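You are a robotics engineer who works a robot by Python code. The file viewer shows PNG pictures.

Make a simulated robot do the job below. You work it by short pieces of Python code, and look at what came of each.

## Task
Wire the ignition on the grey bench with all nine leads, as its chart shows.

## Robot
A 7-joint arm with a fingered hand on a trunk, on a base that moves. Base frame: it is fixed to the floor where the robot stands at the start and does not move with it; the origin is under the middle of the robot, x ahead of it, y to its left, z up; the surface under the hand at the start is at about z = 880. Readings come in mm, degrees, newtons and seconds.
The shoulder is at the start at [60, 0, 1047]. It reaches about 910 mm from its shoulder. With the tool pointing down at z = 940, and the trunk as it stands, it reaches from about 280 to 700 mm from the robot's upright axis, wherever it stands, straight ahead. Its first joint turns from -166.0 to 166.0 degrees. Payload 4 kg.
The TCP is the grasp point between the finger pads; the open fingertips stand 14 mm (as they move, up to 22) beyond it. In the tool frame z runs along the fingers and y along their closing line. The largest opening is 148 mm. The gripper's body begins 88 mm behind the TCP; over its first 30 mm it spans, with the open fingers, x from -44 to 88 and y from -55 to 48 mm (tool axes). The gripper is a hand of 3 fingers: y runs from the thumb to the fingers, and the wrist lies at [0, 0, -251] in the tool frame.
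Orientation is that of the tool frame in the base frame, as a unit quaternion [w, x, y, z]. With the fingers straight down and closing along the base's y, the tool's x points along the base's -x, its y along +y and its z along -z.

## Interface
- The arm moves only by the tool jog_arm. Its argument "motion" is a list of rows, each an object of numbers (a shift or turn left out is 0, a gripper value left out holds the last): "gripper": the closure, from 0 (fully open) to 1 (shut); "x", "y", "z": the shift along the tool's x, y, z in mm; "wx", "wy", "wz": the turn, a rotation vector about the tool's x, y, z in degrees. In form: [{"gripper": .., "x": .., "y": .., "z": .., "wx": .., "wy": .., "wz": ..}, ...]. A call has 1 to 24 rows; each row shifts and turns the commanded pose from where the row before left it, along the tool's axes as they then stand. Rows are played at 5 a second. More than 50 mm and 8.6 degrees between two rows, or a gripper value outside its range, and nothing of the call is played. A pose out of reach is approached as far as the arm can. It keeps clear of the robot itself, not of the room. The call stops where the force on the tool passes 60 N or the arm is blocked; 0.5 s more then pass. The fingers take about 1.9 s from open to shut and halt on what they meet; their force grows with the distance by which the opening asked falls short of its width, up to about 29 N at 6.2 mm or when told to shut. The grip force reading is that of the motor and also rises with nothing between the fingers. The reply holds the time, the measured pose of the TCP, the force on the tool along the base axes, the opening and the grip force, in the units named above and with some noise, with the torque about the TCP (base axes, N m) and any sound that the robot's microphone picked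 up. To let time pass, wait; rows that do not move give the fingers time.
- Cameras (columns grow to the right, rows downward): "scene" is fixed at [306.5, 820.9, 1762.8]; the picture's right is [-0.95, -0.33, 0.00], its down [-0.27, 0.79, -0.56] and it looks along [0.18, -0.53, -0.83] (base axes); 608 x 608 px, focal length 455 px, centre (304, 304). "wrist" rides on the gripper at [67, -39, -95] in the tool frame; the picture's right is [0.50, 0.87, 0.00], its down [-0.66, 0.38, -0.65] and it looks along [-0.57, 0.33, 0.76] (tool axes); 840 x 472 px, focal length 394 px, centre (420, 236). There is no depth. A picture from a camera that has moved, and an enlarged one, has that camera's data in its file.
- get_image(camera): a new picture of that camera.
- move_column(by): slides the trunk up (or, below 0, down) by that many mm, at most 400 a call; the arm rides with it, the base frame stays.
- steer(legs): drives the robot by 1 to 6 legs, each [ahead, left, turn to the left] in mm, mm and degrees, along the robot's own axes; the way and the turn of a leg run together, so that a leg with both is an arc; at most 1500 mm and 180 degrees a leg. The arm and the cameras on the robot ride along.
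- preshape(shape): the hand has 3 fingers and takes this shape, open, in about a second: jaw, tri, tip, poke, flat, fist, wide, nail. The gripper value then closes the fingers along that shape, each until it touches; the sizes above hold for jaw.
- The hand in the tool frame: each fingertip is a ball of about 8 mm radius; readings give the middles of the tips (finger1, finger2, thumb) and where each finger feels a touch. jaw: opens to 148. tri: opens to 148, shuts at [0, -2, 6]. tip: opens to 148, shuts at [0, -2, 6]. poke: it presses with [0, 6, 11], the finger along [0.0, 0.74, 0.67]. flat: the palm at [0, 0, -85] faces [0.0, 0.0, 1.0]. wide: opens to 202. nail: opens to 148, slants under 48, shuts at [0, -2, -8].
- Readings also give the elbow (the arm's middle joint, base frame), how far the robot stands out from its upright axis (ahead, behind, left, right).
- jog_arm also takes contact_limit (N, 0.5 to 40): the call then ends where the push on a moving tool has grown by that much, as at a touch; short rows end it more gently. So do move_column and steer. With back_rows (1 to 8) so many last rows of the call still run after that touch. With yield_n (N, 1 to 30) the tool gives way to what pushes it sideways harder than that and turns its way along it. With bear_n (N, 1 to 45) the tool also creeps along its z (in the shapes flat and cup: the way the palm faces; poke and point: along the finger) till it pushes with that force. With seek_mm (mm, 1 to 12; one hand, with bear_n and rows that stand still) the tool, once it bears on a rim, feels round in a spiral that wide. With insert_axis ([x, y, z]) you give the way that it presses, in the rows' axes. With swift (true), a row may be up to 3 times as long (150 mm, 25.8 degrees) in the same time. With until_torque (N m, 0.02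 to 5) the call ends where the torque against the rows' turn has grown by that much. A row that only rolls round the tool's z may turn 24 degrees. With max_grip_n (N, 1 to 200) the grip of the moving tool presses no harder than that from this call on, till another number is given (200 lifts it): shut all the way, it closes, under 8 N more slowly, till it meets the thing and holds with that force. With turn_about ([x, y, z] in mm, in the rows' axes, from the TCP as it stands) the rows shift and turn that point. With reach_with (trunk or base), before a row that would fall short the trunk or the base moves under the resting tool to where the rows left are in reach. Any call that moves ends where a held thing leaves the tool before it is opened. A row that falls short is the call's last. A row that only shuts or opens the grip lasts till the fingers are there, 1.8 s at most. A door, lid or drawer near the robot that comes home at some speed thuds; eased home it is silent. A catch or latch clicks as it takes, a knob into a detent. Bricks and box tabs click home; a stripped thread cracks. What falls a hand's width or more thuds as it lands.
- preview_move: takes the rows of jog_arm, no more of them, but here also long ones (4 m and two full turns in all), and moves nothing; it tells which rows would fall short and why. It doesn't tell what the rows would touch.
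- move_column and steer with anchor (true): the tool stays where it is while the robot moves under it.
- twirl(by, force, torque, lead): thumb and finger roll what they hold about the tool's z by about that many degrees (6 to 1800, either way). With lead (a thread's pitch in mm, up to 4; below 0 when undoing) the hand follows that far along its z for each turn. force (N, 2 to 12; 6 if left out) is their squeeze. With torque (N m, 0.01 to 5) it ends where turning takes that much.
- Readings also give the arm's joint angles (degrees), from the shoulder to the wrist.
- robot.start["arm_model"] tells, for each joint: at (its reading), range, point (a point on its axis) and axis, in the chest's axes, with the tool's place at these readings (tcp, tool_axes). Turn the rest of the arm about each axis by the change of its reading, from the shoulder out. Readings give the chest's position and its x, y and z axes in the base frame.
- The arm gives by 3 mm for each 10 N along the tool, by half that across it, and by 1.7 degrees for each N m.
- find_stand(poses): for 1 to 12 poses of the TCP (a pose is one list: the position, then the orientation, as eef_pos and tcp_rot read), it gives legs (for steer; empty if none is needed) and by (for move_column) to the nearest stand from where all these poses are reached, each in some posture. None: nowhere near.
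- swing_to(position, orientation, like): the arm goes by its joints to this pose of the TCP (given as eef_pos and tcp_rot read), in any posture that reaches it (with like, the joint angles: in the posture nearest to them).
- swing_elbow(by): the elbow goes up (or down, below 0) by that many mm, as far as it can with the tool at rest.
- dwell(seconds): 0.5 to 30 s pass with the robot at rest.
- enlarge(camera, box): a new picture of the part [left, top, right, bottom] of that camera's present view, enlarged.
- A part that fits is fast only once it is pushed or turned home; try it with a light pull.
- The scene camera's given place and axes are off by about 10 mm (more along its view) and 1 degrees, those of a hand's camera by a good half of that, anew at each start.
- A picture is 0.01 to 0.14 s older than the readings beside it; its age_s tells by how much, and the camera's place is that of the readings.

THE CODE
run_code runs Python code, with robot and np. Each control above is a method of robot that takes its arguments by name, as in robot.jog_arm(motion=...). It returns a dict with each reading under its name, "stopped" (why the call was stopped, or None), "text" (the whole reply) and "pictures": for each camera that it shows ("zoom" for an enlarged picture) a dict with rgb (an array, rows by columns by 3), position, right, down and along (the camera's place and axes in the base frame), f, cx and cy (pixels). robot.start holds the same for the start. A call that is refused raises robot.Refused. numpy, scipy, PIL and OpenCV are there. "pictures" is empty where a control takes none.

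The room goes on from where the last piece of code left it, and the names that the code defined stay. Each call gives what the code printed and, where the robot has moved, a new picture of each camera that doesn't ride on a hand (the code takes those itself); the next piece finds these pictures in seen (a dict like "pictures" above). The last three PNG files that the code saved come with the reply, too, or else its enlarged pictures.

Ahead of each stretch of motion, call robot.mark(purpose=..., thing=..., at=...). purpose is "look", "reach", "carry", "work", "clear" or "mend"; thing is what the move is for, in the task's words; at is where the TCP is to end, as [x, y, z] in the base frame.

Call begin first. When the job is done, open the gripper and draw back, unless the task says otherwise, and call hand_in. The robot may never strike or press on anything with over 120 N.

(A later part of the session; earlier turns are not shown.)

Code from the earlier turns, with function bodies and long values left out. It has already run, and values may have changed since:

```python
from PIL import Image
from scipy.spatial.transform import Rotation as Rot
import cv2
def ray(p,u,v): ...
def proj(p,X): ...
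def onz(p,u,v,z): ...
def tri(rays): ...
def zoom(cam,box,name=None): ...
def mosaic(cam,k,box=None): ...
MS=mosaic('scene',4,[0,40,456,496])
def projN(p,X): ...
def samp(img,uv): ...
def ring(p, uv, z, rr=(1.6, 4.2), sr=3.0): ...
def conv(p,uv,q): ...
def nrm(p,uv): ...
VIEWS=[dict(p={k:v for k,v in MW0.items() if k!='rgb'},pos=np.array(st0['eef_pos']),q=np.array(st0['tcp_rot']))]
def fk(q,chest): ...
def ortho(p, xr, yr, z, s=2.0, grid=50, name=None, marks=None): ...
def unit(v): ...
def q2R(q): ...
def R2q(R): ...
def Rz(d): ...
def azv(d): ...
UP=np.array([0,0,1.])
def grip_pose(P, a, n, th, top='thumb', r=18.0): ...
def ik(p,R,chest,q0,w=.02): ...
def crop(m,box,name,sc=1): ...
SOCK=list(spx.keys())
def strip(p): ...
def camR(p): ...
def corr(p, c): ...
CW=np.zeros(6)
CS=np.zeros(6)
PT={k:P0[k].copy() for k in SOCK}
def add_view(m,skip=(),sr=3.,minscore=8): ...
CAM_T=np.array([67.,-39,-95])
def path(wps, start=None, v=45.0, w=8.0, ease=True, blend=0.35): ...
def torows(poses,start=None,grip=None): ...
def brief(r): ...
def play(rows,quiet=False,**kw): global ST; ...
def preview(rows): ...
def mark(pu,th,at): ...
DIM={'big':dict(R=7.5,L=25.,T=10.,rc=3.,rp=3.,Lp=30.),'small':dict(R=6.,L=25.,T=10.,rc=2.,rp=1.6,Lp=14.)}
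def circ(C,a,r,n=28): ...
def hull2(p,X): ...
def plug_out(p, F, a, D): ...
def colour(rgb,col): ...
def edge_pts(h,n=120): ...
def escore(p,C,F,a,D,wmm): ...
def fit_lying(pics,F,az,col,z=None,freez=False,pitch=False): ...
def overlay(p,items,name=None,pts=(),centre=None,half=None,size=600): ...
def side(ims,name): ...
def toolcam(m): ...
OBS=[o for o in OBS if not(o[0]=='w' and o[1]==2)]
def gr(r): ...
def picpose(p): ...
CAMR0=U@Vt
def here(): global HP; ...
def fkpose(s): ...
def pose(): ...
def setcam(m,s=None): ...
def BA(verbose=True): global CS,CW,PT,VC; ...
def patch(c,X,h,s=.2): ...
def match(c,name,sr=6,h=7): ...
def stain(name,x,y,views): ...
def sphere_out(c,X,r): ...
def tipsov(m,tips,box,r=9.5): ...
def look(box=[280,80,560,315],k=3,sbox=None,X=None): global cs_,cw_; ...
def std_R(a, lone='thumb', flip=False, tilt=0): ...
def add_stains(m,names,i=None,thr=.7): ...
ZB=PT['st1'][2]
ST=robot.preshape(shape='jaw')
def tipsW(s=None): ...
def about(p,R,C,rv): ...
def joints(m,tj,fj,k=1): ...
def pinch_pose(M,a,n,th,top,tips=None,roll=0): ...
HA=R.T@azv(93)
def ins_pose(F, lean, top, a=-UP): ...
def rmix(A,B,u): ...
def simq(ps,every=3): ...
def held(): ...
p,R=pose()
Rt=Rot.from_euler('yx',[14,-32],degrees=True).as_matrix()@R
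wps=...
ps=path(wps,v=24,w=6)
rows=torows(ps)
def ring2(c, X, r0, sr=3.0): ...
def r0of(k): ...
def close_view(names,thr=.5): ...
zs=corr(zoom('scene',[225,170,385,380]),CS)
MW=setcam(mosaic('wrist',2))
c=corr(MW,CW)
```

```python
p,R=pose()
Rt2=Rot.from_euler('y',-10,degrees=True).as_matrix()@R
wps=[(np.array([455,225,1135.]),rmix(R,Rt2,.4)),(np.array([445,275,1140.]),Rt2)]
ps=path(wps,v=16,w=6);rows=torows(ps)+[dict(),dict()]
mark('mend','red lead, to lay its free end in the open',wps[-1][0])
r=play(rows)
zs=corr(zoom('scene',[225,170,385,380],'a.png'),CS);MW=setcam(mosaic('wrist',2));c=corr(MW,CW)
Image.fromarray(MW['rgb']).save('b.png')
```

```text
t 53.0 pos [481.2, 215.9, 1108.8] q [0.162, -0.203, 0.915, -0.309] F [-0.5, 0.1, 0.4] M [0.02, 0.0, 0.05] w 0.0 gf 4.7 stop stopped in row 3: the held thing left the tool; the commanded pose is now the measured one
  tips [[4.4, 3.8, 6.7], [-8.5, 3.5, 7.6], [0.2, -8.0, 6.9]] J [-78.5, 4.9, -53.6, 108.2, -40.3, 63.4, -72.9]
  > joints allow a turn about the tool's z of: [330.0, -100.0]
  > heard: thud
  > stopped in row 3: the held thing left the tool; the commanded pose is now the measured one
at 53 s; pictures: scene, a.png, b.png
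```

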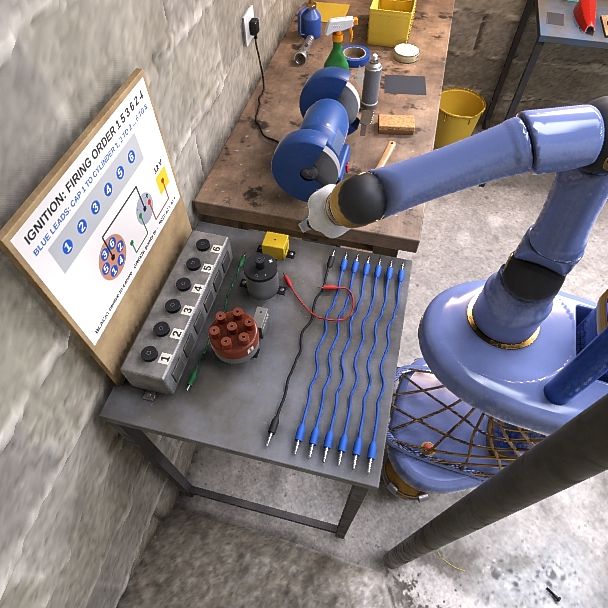

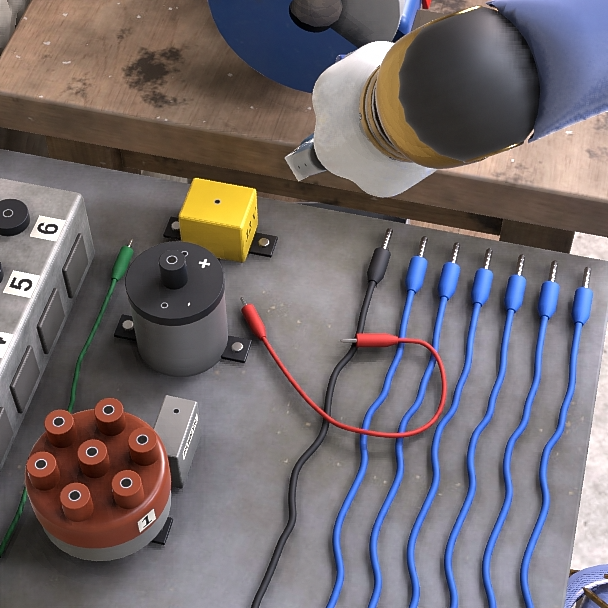

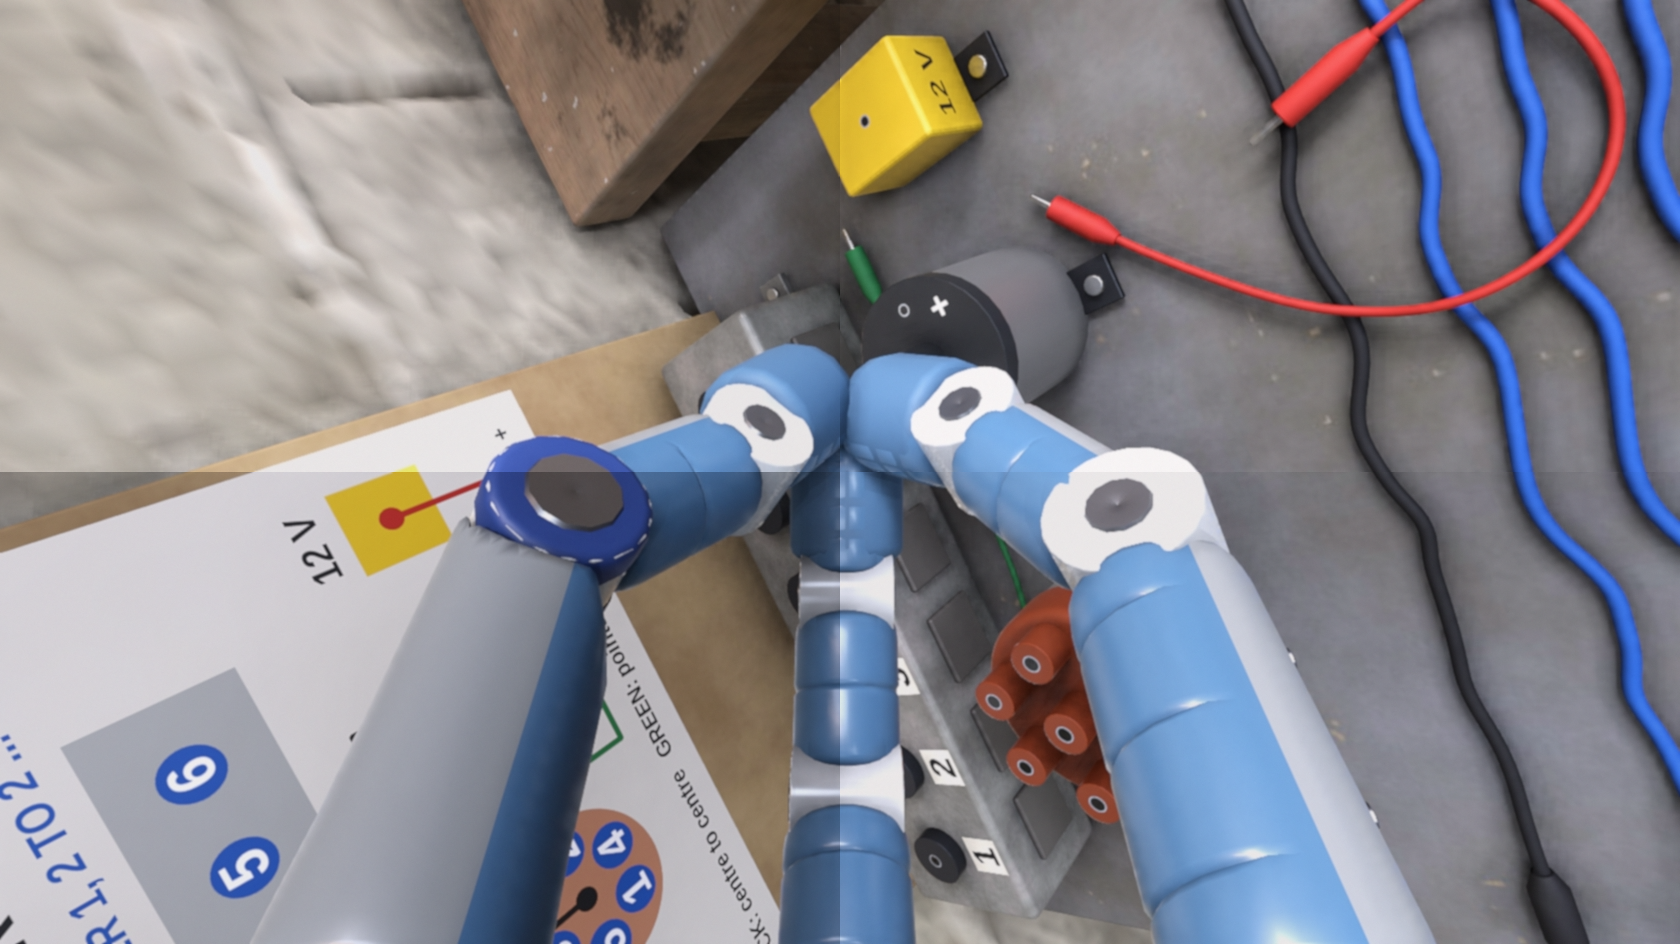

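```python
MW=setcam(mosaic('wrist',4,[420,0,840,236]));c=corr(MW,CW);zs=corr(zoom('scene',[270,255,360,345]),CS)
RA=fit_lying([zs,c],(572,167),320,'red',freez=True)
RB=fit_lying([zs,c],(472,172),18,'red',z=831,freez=True,pitch=True)
side([overlay(q,[(*X,DIM['small'])],centre=X[0]-15*X[1],half=45,size=400) for X in(RA,RB) for q in(c,zs)],'a.png')
def seg(a,b,r0,r1=None,n=None):
    a,b=np.array(a,float),np.array(b,float);r1=r1 or r0;n=n or max(int(np.linalg.norm(b-a)/6),2)
    return [(a+(b-a)*t,r0+(r1-r0)*t) for t in np.linspace(0,1,n)]
def hand_spheres(r=14.):
    S=[];N=[]
    for nm,ang in(('thumb',-90),('f1',30),('f2',150)):
        e=azv(ang);P=lambda rr,z:e*rr+UP*z
        dj=P(r+12,-13) if nm=='thumb' else P(r+17,-8.5);kn=P(.25*r+46,-39.5)
        for part,L in(('tip',seg(P(r,6),dj,7.,10)),('mid',seg(dj,kn,9.5,11)),('prox',seg(kn,P(36,-85),11,10)),('palm',seg(P(34,-100),P(16,-128),16))):
            S+=L;N+=[nm+'-'+part]*len(L)
    for nm,L in(('palm',seg([0,0,-118],[0,0,-130],32)),('flange',seg([0,0,-140],[0,0,-180],31)),('wrist',seg([0,0,-190],[0,0,-251],36,46)),('cam',seg(CAM_T-CAMR0[:,2]*8,CAM_T-CAMR0[:,2]*20,18,n=2)),('camarm',seg([35,-20,-110],[70,-41,-108],7))):
        S+=L;N+=[nm]*len(L)
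    return np.array([s[0] for s in S]),np.array([s[1] for s in S]),np.array(N)
def d_cyl(X,c,r,z0,z1):
    a=np.linalg.norm(X[:,:2]-np.array(c[:2]),axis=1)-r;b=np.maximum(z0-X[:,2],X[:,2]-z1)
    return np.hypot(np.maximum(a,0),np.maximum(b,0))+np.minimum(np.maximum(a,b),0)
def d_box(X,c,hx,hy,z0,z1,yaw=4.1):
    Y=(X-[c[0],c[1],(z0+z1)/2])@Rz(yaw);q=np.abs(Y)-[hx,hy,(z1-z0)/2]
    return np.linalg.norm(np.maximum(q,0),axis=1)+np.minimum(q.max(1),0)
PLUGGED=[]
def obstacles(X):
    bc=(PT['cy3']+PT['cy4'])/2
    O={'coil':d_cyl(X,PT['coilc'],41,ZB,904.6),'coiltower':d_cyl(X,PT['coilc'],9.5,900,929.5),'cap':d_cyl(X,PT['capc'],55,845,904),'capstem':d_cyl(X,PT['capc'],35,ZB,850),
       '12Vbox':d_box(X,PT['12V'],25,23,ZB,869.7),'ptsbox':d_box(X,PT['pts']+[-1,12,0],12,25,ZB,869.5),'block':d_box(X,bc,48,198,ZB,904.7),
       'wood':d_box(X,[600,-280],320,300,835,880),'grinder':d_box(X,[590,-120],135,110,880,1115),'board':d_box(X,[880,290],20,260,ZB,1300)}
    for k in SOCK:
        if k.startswith('cap'): O['t'+k]=d_cyl(X,PT[k],11,900,924.6)
        if k.startswith('cy'): O['t'+k]=d_cyl(X,PT[k],18,900,914.7)
    for k in PLUGGED:
        R_=6 if r0of(k)<3 else 8
        O['plug '+k]=np.minimum(d_cyl(X,PT[k],R_,PT[k][2],PT[k][2]+27),d_cyl(X,PT[k],4,PT[k][2],PT[k][2]+38))
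    return O
def clear(p,R,r=14.,skip=(),n=3,show=True):
    C,rad,N=hand_spheres(r);X=p+C@R.T;out=[]
    for k,d in obstacles(X).items():
        if k in skip: continue
        i=(d-rad).argmin();out.append((round(float((d-rad)[i]),1),k,str(N[i])))
    out.sort()
    if show: print(out[:n])
    return out[0][0]
def clearpath(ps,r=14.,skip=()):
    v=[clear(p,R,r,skip,show=False) for p,R in ps];i=int(np.argmin(v));print('clearance',np.round(v).astype(int).tolist());clear(*ps[i],r,skip)
cS=corr(MS,CS)
bc=(PT['cy3']+PT['cy4'])/2
pts=[np.r_[bc[:2],0]+Rz(4.1)@[sx*48,sy*198,z] for sx in(-1,1) for sy in(-1,1) for z in(ZB,904.7)]+[np.r_[PT['12V'][:2],0]+Rz(4.1)@[sx*25,sy*23,869.7] for sx in(-1,1) for sy in(-1,1)]+[np.r_[PT['pts'][:2]+[-1,12],0]+Rz(4.1)@[sx*12,sy*25,869.5] for sx in(-1,1) for sy in(-1,1)]+list(circ(PT['coilc']-[0,0,25],UP,41,12))+[np.array([600,-280,0])+Rz(4.1)@[sx*320,300,880] for sx in(-1,0,1)]
overlay(cS,[],'b.png',pts=pts,centre=np.array([640,300,860.]),half=340,size=1100)
for e in(42,):
    P=RA[0]-20*RA[1];P[2]=ZB+7.5;g=grip_pose(P,RA[1],UP,e,'thumb',r=15);clear(*g);print(ik(*g,np.array(ST['chest position']),np.array([-40,50,-30,96,-37,40,-50.]))[0])
```

```text
red face [573.6 172.2 823.3] az 311.8 pitch 0.0 score 0.5
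red face [470.3 179.8 828.9] az 19.6 pitch 1.8 score 0.52
[(-3.0, 'coil', 'f2-tip'), (43.5, 'ptsbox', 'f2-prox'), (44.4, 'coiltower', 'thumb-mid')]
[-53.7  48.7 -39.9 114.2 -57.6  20.8 -49.7]
at 53 s; pictures: a.png, b.png
```

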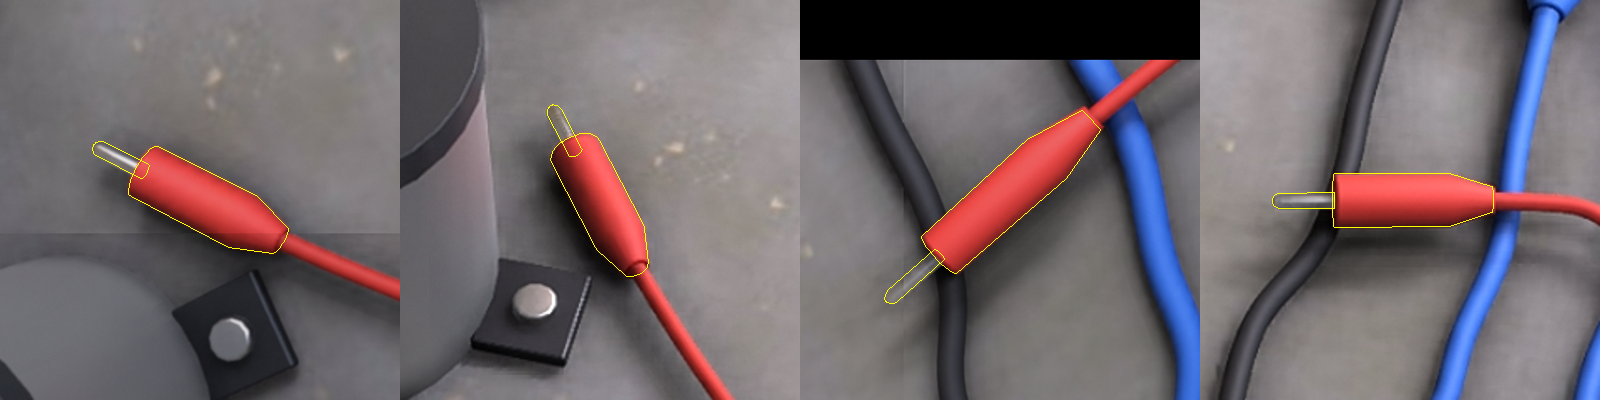

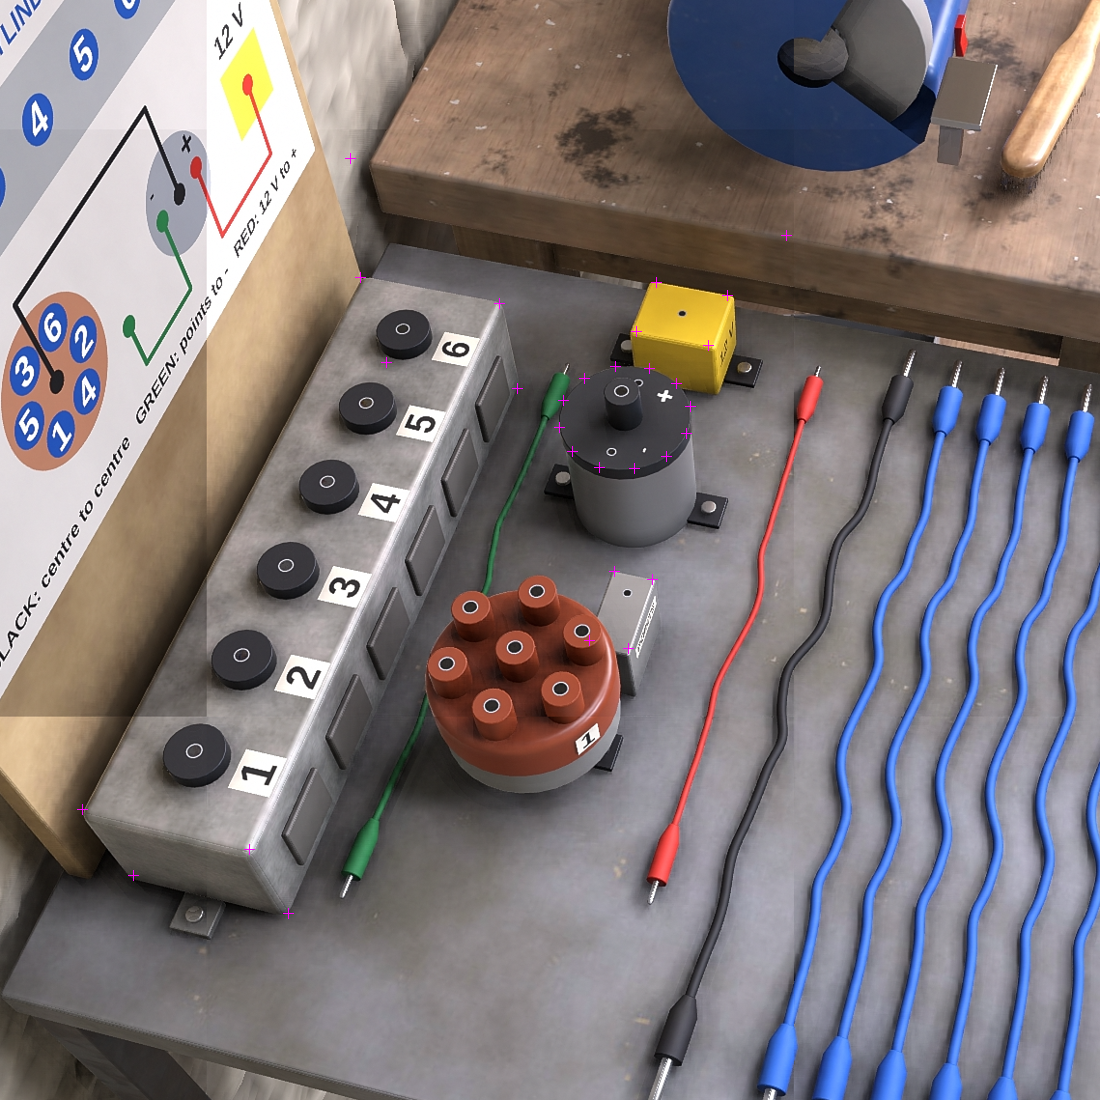

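```python
RA=fit_lying([zs,c],RA[0],312,'red')
P=RA[0]-17*RA[1];P[2]=ZB+11
for az in(325,335,342):
    g=grip_pose(P,azv(az),UP,42,'thumb',r=19);clear(*g,r=19)
g=grip_pose(P,azv(338),UP,42,'thumb',r=19)
p,R=pose()
wps=[(g[0]+[-35,10,90],rmix(R,g[1],.9)),(g[0]+[-3,0,22],g[1])]
ps=path(wps,v=35);rows=torows(ps,grip=gr(19));print(len(rows));simq(ps,2);clearpath(ps,19);preview(rows)
```

```text
red face [572.9 172.4 825. ] az 312.0 pitch 0.0 score 0.41
[(0.6, 'coil', 'f2-tip'), (42.8, 'coiltower', 'thumb-mid'), (50.7, '12Vbox', 'thumb-tip')]
[(4.7, 'coil', 'f2-tip'), (41.5, 'coiltower', 'thumb-mid'), (52.8, '12Vbox', 'thumb-tip')]
[(6.2, 'coil', 'f2-tip'), (40.6, 'coiltower', 'thumb-mid'), (54.5, '12Vbox', 'thumb-tip')]
9
[ 485.2  214.3 1092.4] [-78.   5. -54. 111. -42.  59. -73.] 0.0 elbow [  87.7  216.5 1380.3] wrist [ 372.4  337.4 1279.8] cam [ 398.6  198.7 1177.7]
[ 503.1  206.  1025.5] [-75.  10. -55. 123. -51.  39. -73.] 0.0 elbow [  97.5  240.5 1374.9] wrist [ 364.4  314.4 1204.4] cam [ 421.7  177.8 1112.8]
[520.9 197.8 958.7] [-75.  24. -63. 131. -69.  13. -62.] 0.0 elbow [ 119.2  311.7 1347.1] wrist [ 360.3  285.4 1130.5] cam [ 447.5  158.7 1048.8]
[545.6 189.  894.4] [-75.  55. -73. 131. -52. -19. -71.] 0.0 elbow [ 156.5  432.8 1233.4] wrist [ 374.8  262.4 1063. ] cam [477.8 144.6 986.4]
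[560.3 184.4 863.1] [-71.  63. -71. 129. -46. -25. -73.] 0.0 elbow [ 180.6  448.9 1189.5] wrist [ 387.3  254.2 1031. ] cam [493.9 138.9 955.6]
clearance [183, 151, 121, 89, 59, 34, 20, 12, 8]
[(8.1, 'coil', 'f2-tip'), (41.9, 'coiltower', 'thumb-tip'), (54.6, '12Vbox', 'thumb-tip')]
preview: every row is in reach
fingertips at the last pose, as now bent (base frame): [[562.0, 179.0, 855.0], [566.0, 192.0, 855.0], [571.0, 181.0, 864.0]]
at 53 s; pictures: scene
```

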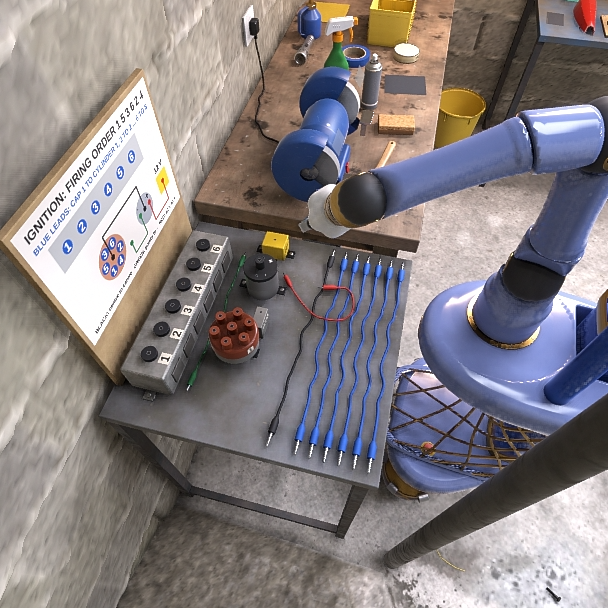

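```python
g=grip_pose(P,azv(334),UP,42,'thumb',r=19)
wps=[(g[0]+[-35,10,90],rmix(R,g[1],.9)),(g[0]+[-2,0,20],g[1])]
ps=path(wps,v=35);rows=torows(ps,grip=gr(19))
mark('mend','red lead, plug for the 12 V socket',g[0])
r=play(rows)
print(pose()[0],wps[-1][0],tipsW().round(1).tolist(),ST['elbow'])
look(X=RA[0])
RA2=fit_lying([cs_,cw_],RA[0],312,'red')
side([overlay(q,[(*RA2,DIM['small'])],centre=RA[0]-15*RA[1],half=45) for q in(cw_,cs_)],'a.png')
```

```text
t 55.6 pos [561.6, 182.5, 861.6] q [0.215, -0.484, 0.776, -0.342] F [0.3, -0.3, 0.4] M [-0.02, 0.01, -0.01] w 21.8 gf 0.2 stop None
  tips [[16.5, 9.9, 6.1], [-17.3, 10.3, 6.3], [-0.1, -19.2, 5.2]] J [-72.1, 64.6, -71.9, 127.4, -53.7, -22.7, -60.7]
  > joints allow a turn about the tool's z of: [360.0, -150.0]
[560.7 183.5 861.5] [561.2 184.2 861.1] [[551.5, 169.6, 850.0], [566.2, 200.1, 849.7], [575.8, 176.2, 872.1]] [173.5, 452.8, 1179.2]
red face [573.2 173.6 825. ] az 312.8 pitch 0.0 score 0.3
at 56 s; pictures: scene, a.png
```

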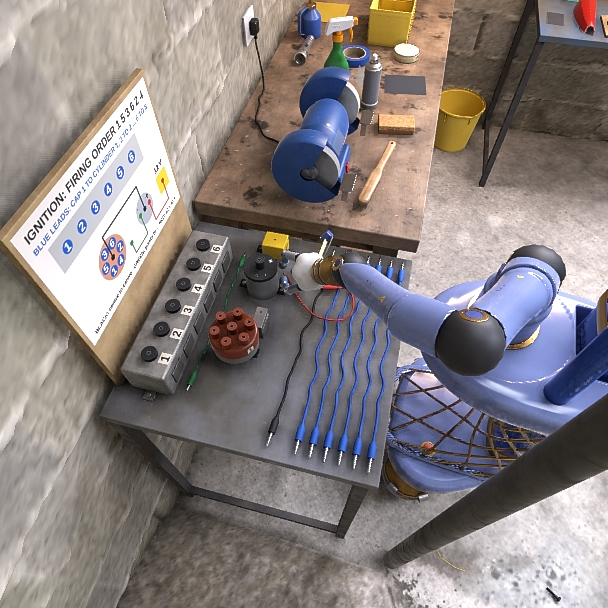

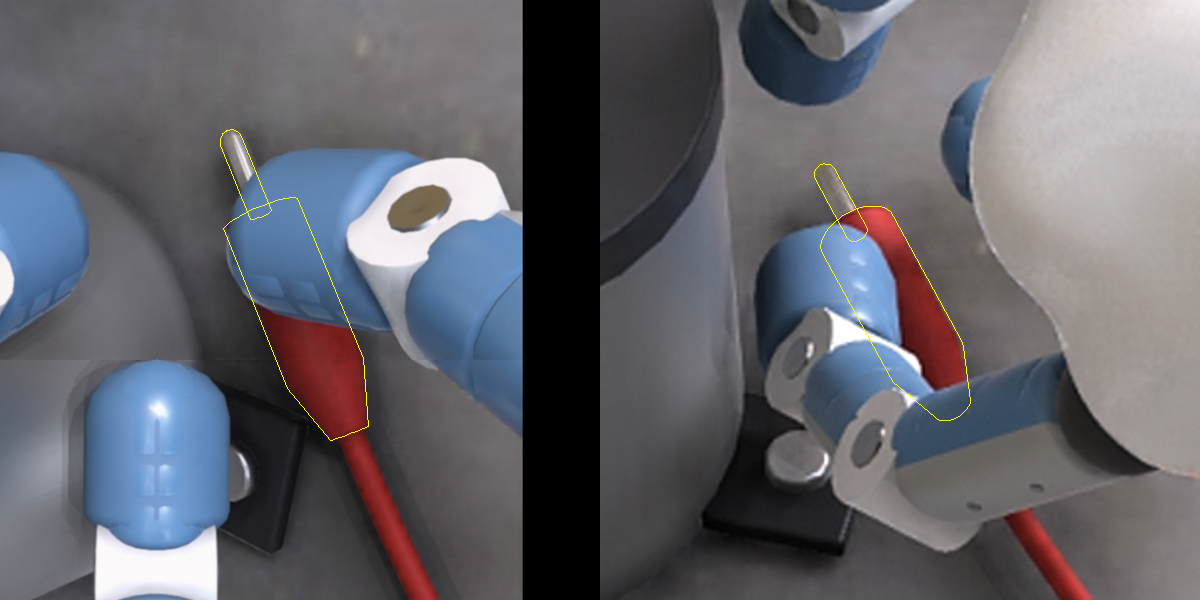

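```python
T=tipsW();M=(T[0]+T[1])/2;nrm_=azv(42.8)
M1=M+nrm_*2.3
w=[pinch_pose(M1-[0,0,6],azv(334),UP,42,'thumb'),pinch_pose([M1[0],M1[1],831.5],azv(334),UP,42,'thumb'),pinch_pose(np.array([M1[0],M1[1],830.5])-nrm_*15-azv(312)*3,azv(324),UP,42,'thumb')]
mark('mend','red lead, plug for the 12 V socket',w[-1][0])
r=play(torows(path(w,v=5,w=4,blend=.2)),contact_limit=4)
print(pose()[0],tipsW().round(1).tolist())
look()
RA=fit_lying([cw_],RA[0]-nrm_*11,315,'red')
side([overlay(q,[(*RA,DIM['small'])],centre=RA[0]-15*RA[1],half=45) for q in(cw_,cs_)],'a.png')
```

```text
t 57.9 pos [551.0, 177.8, 841.0] q [0.186, -0.415, 0.813, -0.363] F [0.2, 0.4, 1.4] M [0.0, 0.01, 0.0] w 21.8 gf 0.0 stop None
  tips [[16.5, 9.9, 6.1], [-15.8, 9.1, 6.7], [-0.1, -19.2, 5.2]] J [-70.0, 61.0, -63.4, 124.8, -54.3, -8.0, -53.3]
  > touch: [-, [-10.0, 12.1, 5.9], -]
  > joints allow a turn about the tool's z of: [360.0, -160.0]
[550.1 178.2 841.1] [[538.8, 166.0, 829.6], [558.5, 191.6, 829.8], [563.7, 168.5, 851.9]]
red face [564.3 166.  825. ] az 310.2 pitch 0.0 score 0.75
at 58 s; pictures: scene, a.png
```

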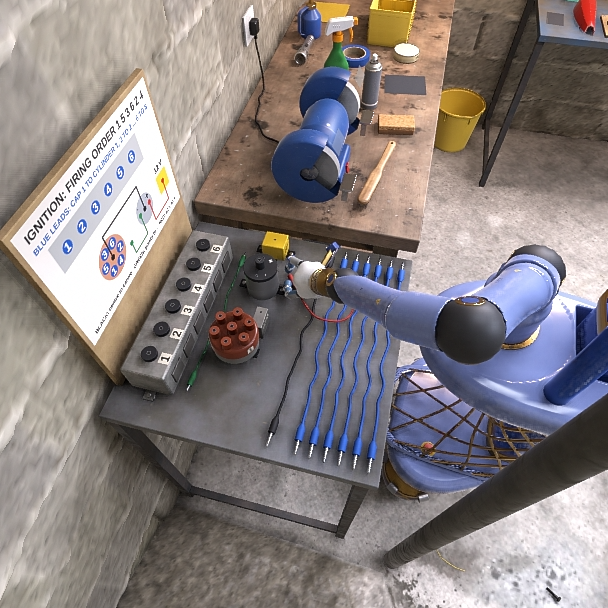

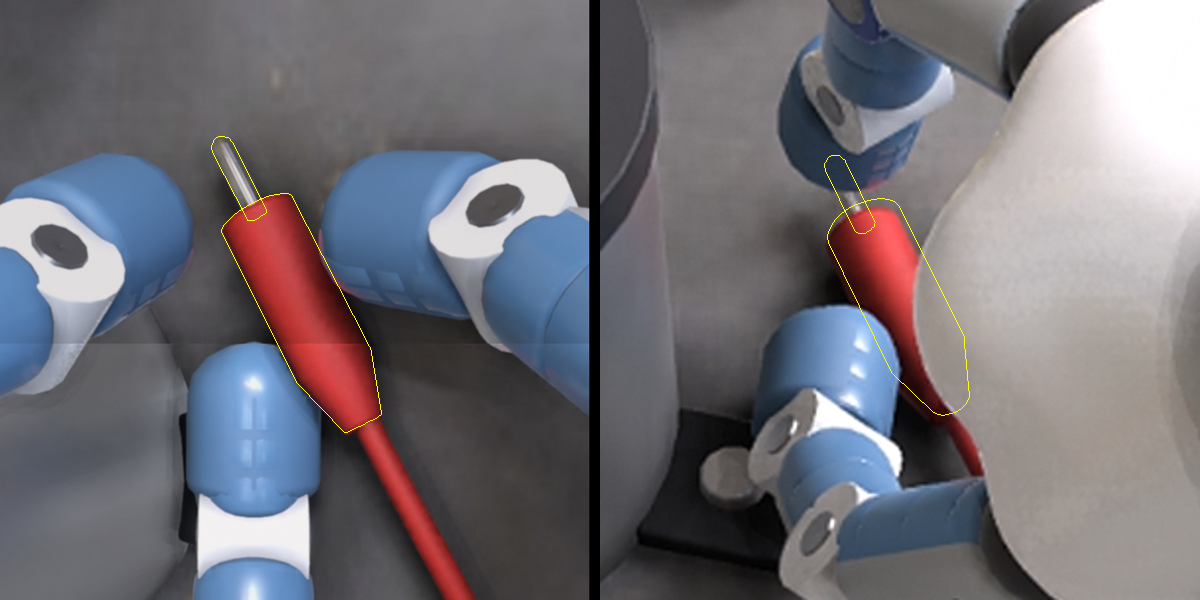

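```python
def tips_r(r): return [[.866*r,.5*r,6],[-.866*r,.5*r,6],[0,-r,6]]
M=np.array([547.5,177.5,829.5]);TH=45
w=[pinch_pose(M+[0,0,z],azv(314),UP,TH,'thumb',tips_r(15.5)) for z in(.8,0,-.7,-1.4,-2.1,-2.8,-3.5,-4.2,-5)]
ps=path([w[0]],v=3,w=4)+w[1:]
mark('mend','red lead, plug for the 12 V socket',w[3][0])
r=play(torows(ps,grip=gr(15.8)),contact_limit=3)
print(pose()[0],tipsW().round(1).tolist())
look()
RA=fit_lying([cw_],RA[0]+[-3,-2,0],312,'red')
side([overlay(q,[(*RA,DIM['small'])],centre=RA[0]-15*RA[1],half=45) for q in(cw_,cs_)],'a.png')
```

```text
t 60.6 pos [548.5, 176.9, 838.0] q [0.143, -0.346, 0.857, -0.355] F [-0.8, 0.6, 2.4] M [0.0, 0.02, -0.03] w 15.3 gf 0.1 stop stopped in row 11: the force on the tool changed by as much as was asked; the commanded pose now lies on the row's line, as far along as the tool got
  tips [[13.4, 6.2, 6.2], [-13.1, 8.2, 5.5], [0.2, -15.6, 6.0]] J [-56.3, 47.4, -44.7, 118.3, -53.5, 14.3, -56.3]
  > touch: [[8.8, 10.0, 14.1], [-21.1, 16.1, 3.2], -]
  > joints allow a turn about the tool's z of: [340.0, -130.0]
  > stopped in row 11: the force on the tool changed by as much as was asked; the commanded pose now lies on the row's line, as far along as the tool got
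[548.2 177.9 838.2] [[538.5, 168.6, 829.5], [556.3, 188.4, 828.5], [558.7, 166.8, 845.1]]
red face [560.2 161.8 825. ] az 307.6 pitch 0.0 score 0.58
at 61 s; pictures: scene, a.png
```

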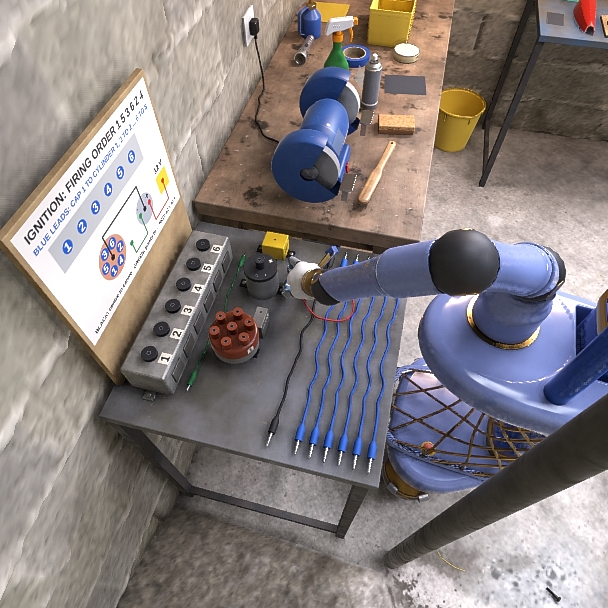

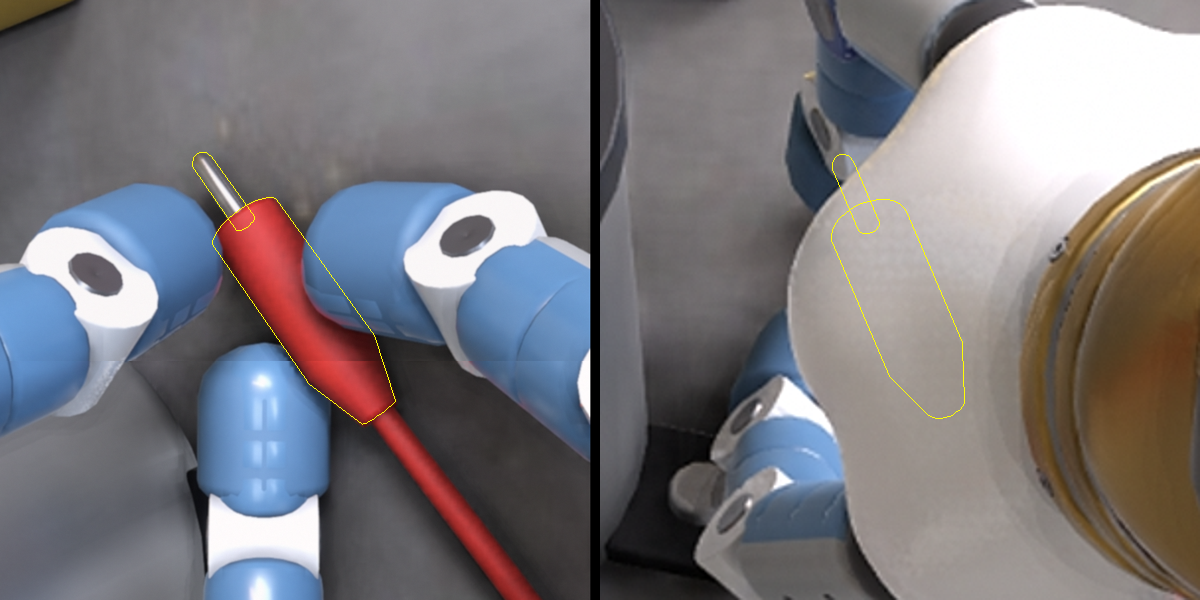

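```python
p,R=pose()
r=play([dict(gripper=1.),dict(),dict()],max_grip_n=10)
print(tipsW().round(1).tolist())
look();A=overlay(cw_,[(*RA,DIM['small'])],centre=RA[0]-15*RA[1],half=45)
p,R=pose();HF=R.T@(RA[0]-p);HA=R.T@RA[1]
mark('carry','red lead, plug for the 12 V socket',p+[0,0,20])
r=play(torows([(p+[-z*.2,0,z],R) for z in(2,7,14,20)]))
look();F,a=held()
side([A,overlay(cw_,[(F,a,DIM['small'])],centre=F-15*a,half=45)],'a.png')
```

```text
t 62.2 pos [549.9, 176.8, 837.3] q [0.143, -0.346, 0.856, -0.356] F [0.5, -0.3, 0.4] M [-0.01, -0.03, -0.02] w 5.3 gf 10.3 stop None
  tips [[9.4, 3.0, 6.0], [-10.5, 4.4, 4.6], [0.1, -4.3, 2.7]] J [-56.2, 47.5, -44.7, 118.3, -53.5, 14.2, -56.3]
  > mean force: [0.0, 0.02, 0.65]
  > touch: [[5.9, 5.1, 6.7], [-5.4, 4.7, 6.1], [-1.6, -0.2, 6.3]]
  > joints allow a turn about the tool's z of: [340.0, -130.0]
[[542.9, 169.1, 831.2], [555.9, 184.3, 831.1], [551.6, 173.5, 838.7]]
t 63.5 pos [544.1, 178.0, 857.4] q [0.142, -0.347, 0.856, -0.356] F [-0.1, 0.3, 0.2] M [0.04, -0.01, 0.02] w 4.3 gf 10.2 stop None
  tips [[9.4, 3.0, 6.0], [-10.5, 4.4, 4.6], [0.0, -3.7, 3.5]] J [-56.4, 43.4, -44.5, 119.4, -53.8, 16.7, -58.4]
  > touch: [[3.2, 5.7, 7.3], [-5.1, 5.1, 6.0], [-2.0, 0.1, 6.1]]
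  > joints allow a turn about the tool's z of: [340.0, -130.0]
at 63 s; pictures: scene, a.png
```

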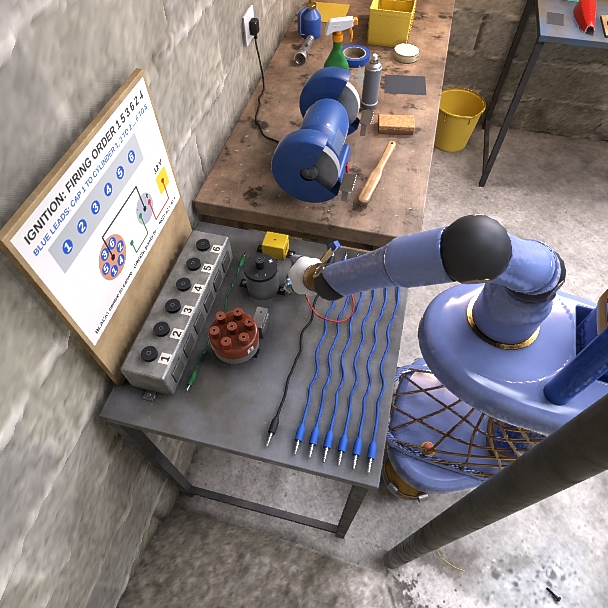

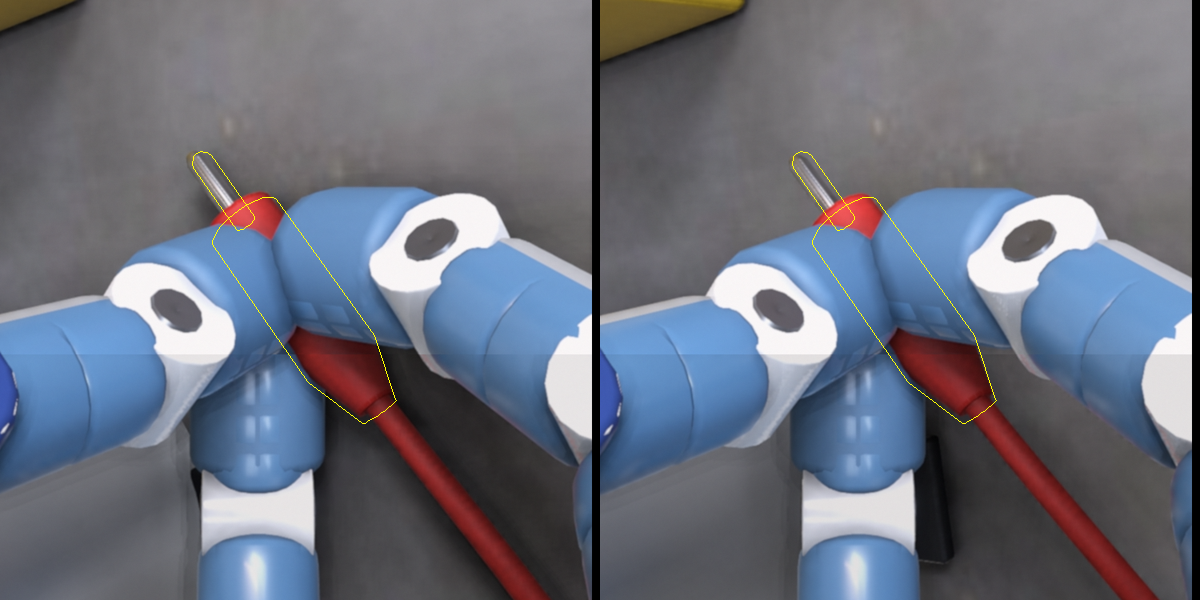

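```python
p,R=pose();HF=R.T@(held()[0]+[0,0,.8]-p)
print(HF,HA.round(2).tolist())
hov=ins_pose(PT['12V']+[0,0,14+14],186,'thumb')
print(np.degrees(Rot.from_matrix(hov[1]@R.T).as_rotvec()))
wps=[(np.array([535,155,910.]),rmix(R,hov[1],.25)),(np.array([580,112,945.]),rmix(R,hov[1],.8)),hov]
ps=path(wps,v=25,w=8);rows=torows(ps);print(len(rows));simq(ps,2);clearpath(ps,10);preview(rows)
```

```text
[ 2.  -5.4 22. ] [0.11, -0.7, 0.7]
[ 97.3 -35.7 -87.6]
19
[543.  174.6 863.1] [-55.  41. -44. 120. -52.  17. -58.] 0.0 elbow [ 208.4  354.8 1282.7] wrist [ 422.5  299.9 1044.2] cam [465.  155.9 955.9]
[538.9 164.5 887.3] [-49.  32. -40. 120. -45.  18. -59.] 0.0 elbow [ 201.2  309.9 1315.6] wrist [ 425.5  273.5 1082.9] cam [451.1 143.2 970.2]
[537.8 154.6 907.7] [-41.  26. -36. 120. -36.  19. -59.] 0.0 elbow [ 191.8  270.  1337.3] wrist [ 427.4  244.1 1114.6] cam [440.8 134.4 979.9]
[544.9 145.5 917.7] [-32.  22. -30. 119. -26.  17. -60.] 0.0 elbow [ 190.3  239.2 1346.7] wrist [ 433.3  213.3 1132. ] cam [440.  130.  979.2]
[554.3 136.6 925. ] [-21.  20. -22. 118. -14.  16. -62.] 0.0 elbow [ 190.1  211.3 1351.7] wrist [ 437.1  182.4 1142.2] cam [443.3 129.  976.5]
[563.6 127.6 932.3] [ -8.  18. -13. 118.  -1.  13. -65.] 0.0 elbow [ 188.4  184.  1354.7] wrist [ 437.2  152.6 1147.7] cam [448.8 130.7 975.2]
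[573.  118.7 939.5] [  7.  18.  -0. 118.  12.  11. -68.] 0.0 elbow [ 185.4  155.7 1355.8] wrist [ 434.1  125.6 1148.5] cam [457.  134.3 976.1]
[585.5 109.9 939.8] [ 25.  20.  17. 118.  25.   6. -70.] 0.0 elbow [ 186.8  119.7 1351.1] wrist [ 432.   102.7 1138.2] cam [470.9 139.1 972.4]
[604.6 101.6 925.1] [ 42.  28.  35. 118.  28.  -2. -67.] 0.0 elbow [ 197.9   65.6 1331. ] wrist [ 435.3   85.3 1109.7] cam [494.  144.2 956.6]
[614.4  97.4 917.1] [ 48.  33.  42. 118.  28.  -7. -64.] 0.0 elbow [ 203.1   37.1 1315.7] wrist [ 437.2   78.7 1093.8] cam [506.7 146.5 949.2]
clearance [18, 18, 17, 21, 28, 33, 37, 42, 48, 54, 53, 53, 54, 56, 55, 47, 38, 32, 29]
[(16.7, 'coil', 'f2-mid'), (47.8, 'coiltower', 'f2-mid'), (59.9, '12Vbox', 'thumb-tip')]
preview: every row is in reach
fingertips at the last pose, as now bent (base frame): [[618.0, 107.0, 916.0], [623.0, 88.0, 918.0], [615.0, 96.0, 912.0]]
at 63 s; pictures: scene
```

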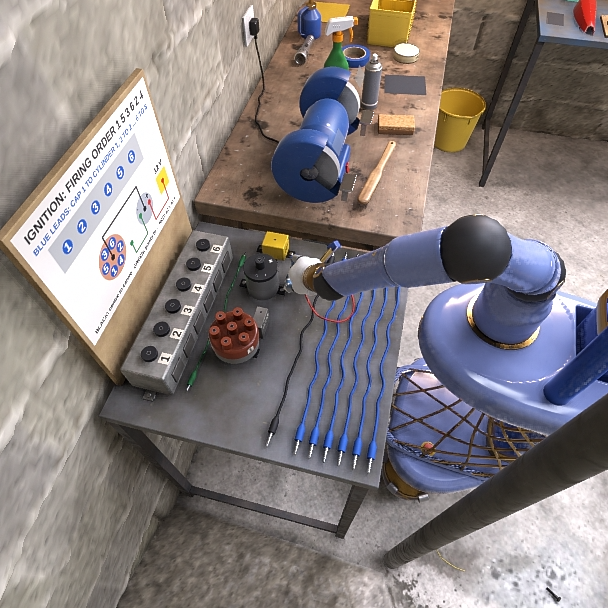

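```python
mark('carry','red lead, plug for the 12 V socket',hov[0])
r=play(rows)
print(pose()[0],hov[0],tipsW().round(1).tolist())
look(box=[280,0,560,315],X=held()[0])
F,a=held()
side([overlay(q,[(F,a,DIM['small'])],pts=[PT['12V']],centre=F+8*a,half=35) for q in(cw_,cs_)],'a.png')
zoom('scene',[225,190,365,330],'c.png');0
```

```text
t 67.8 pos [615.0, 94.9, 918.0] q [0.279, 0.562, 0.732, 0.266] F [-0.4, 1.0, 0.0] M [0.01, 0.02, -0.01] w 4.5 gf 10.1 stop None
  tips [[9.3, 2.3, 5.0], [-9.5, 4.3, 5.4], [-0.4, -3.3, 3.0]] J [48.7, 32.8, 42.9, 117.9, 31.6, -7.2, -67.3]
  > touch: [[4.7, 5.5, 8.2], [-4.4, 5.7, 6.6], [0.3, 0.8, 6.7]]
  > joints allow a turn about the tool's z of: [330.0, -220.0]
[614.6  96.8 918.4] [614.4  97.4 917.1] [[617.7, 106.7, 915.5], [623.4, 89.0, 918.7], [614.6, 95.9, 914.0]]
at 68 s; pictures: scene, a.png, c.png
```

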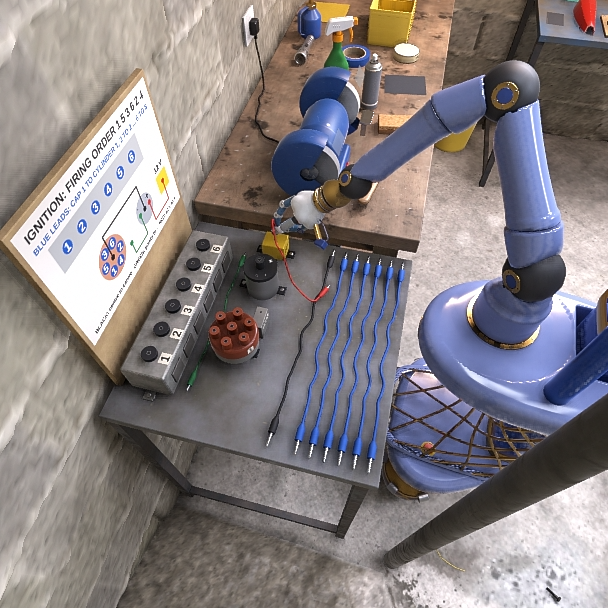

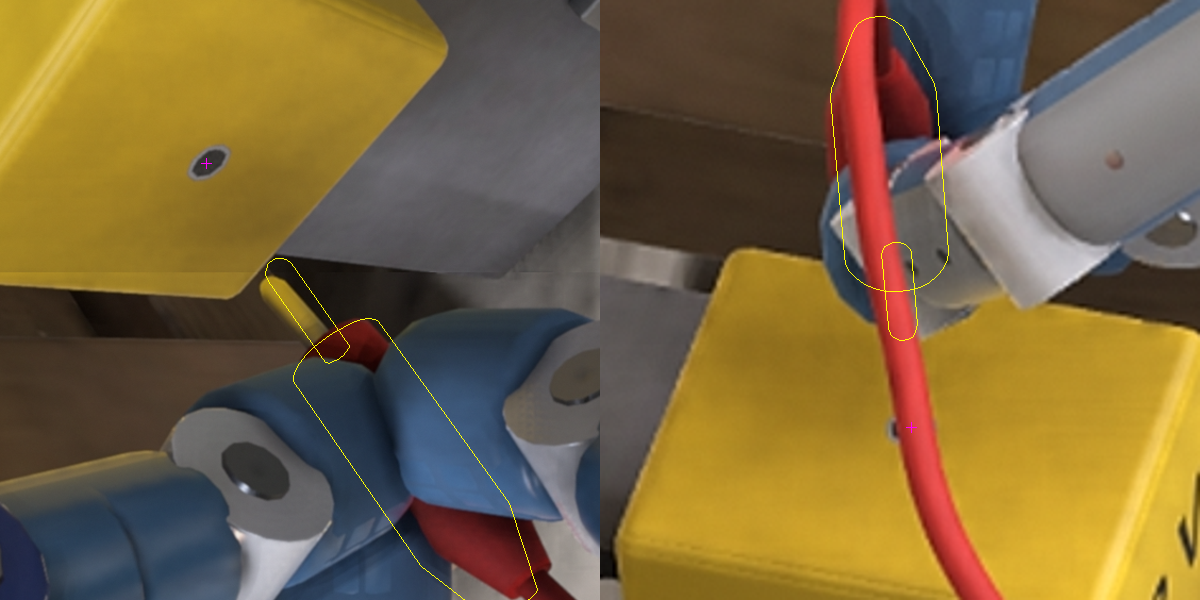

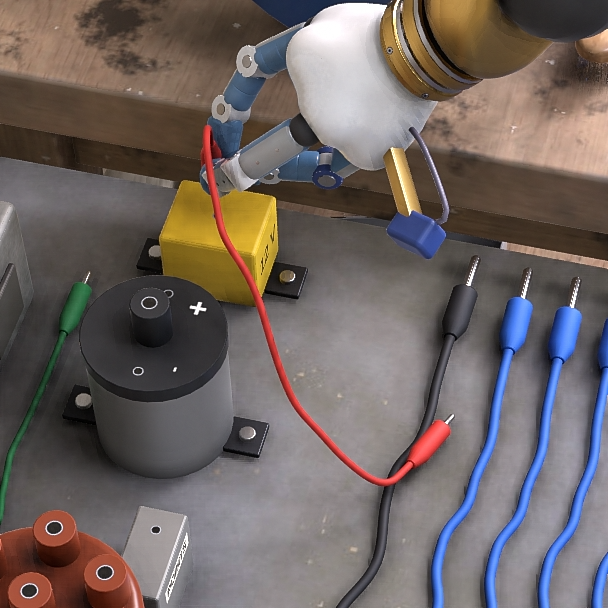

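```python
def wz(box):
    return corr(setcam(zoom('wrist',[float(x) for x in box])),CW)
def wview(x0=330,y0=85,w=210,h=200,k=6):
    return corr(setcam(mosaic('wrist',k,[x0,y0,x0+w,y0+h])),CW)
def showcrop(c,box,name,sc=1.,items=(),pts=(),grid=True):
    # box in the base wrist picture's pixels; the saved picture carries the mosaic's pixel numbers
    k=c['f']/393.8;x0=int((box[0]-420)*k+c['cx']);y0=int((box[1]-236)*k+c['cy']);x1=int((box[2]-420)*k+c['cx']);y1=int((box[3]-236)*k+c['cy'])
    q=dict(c);q['rgb']=c['rgb'][max(y0,0):y1,max(x0,0):x1];q['cx']=c['cx']-max(x0,0);q['cy']=c['cy']-max(y0,0)
    I=overlay(q,items,pts=pts);I.save(name);return q
V=wview(330,110,140,157)
V=corr(setcam(mosaic('wrist',6,[335,110,475,267])),CW)
Image.fromarray(V['rgb']).save('a.png')
zs=corr(zoom('scene',[258,205,308,255],'b.png'),CS)
```

```text
at 68 s; pictures: a.png, b.png
```

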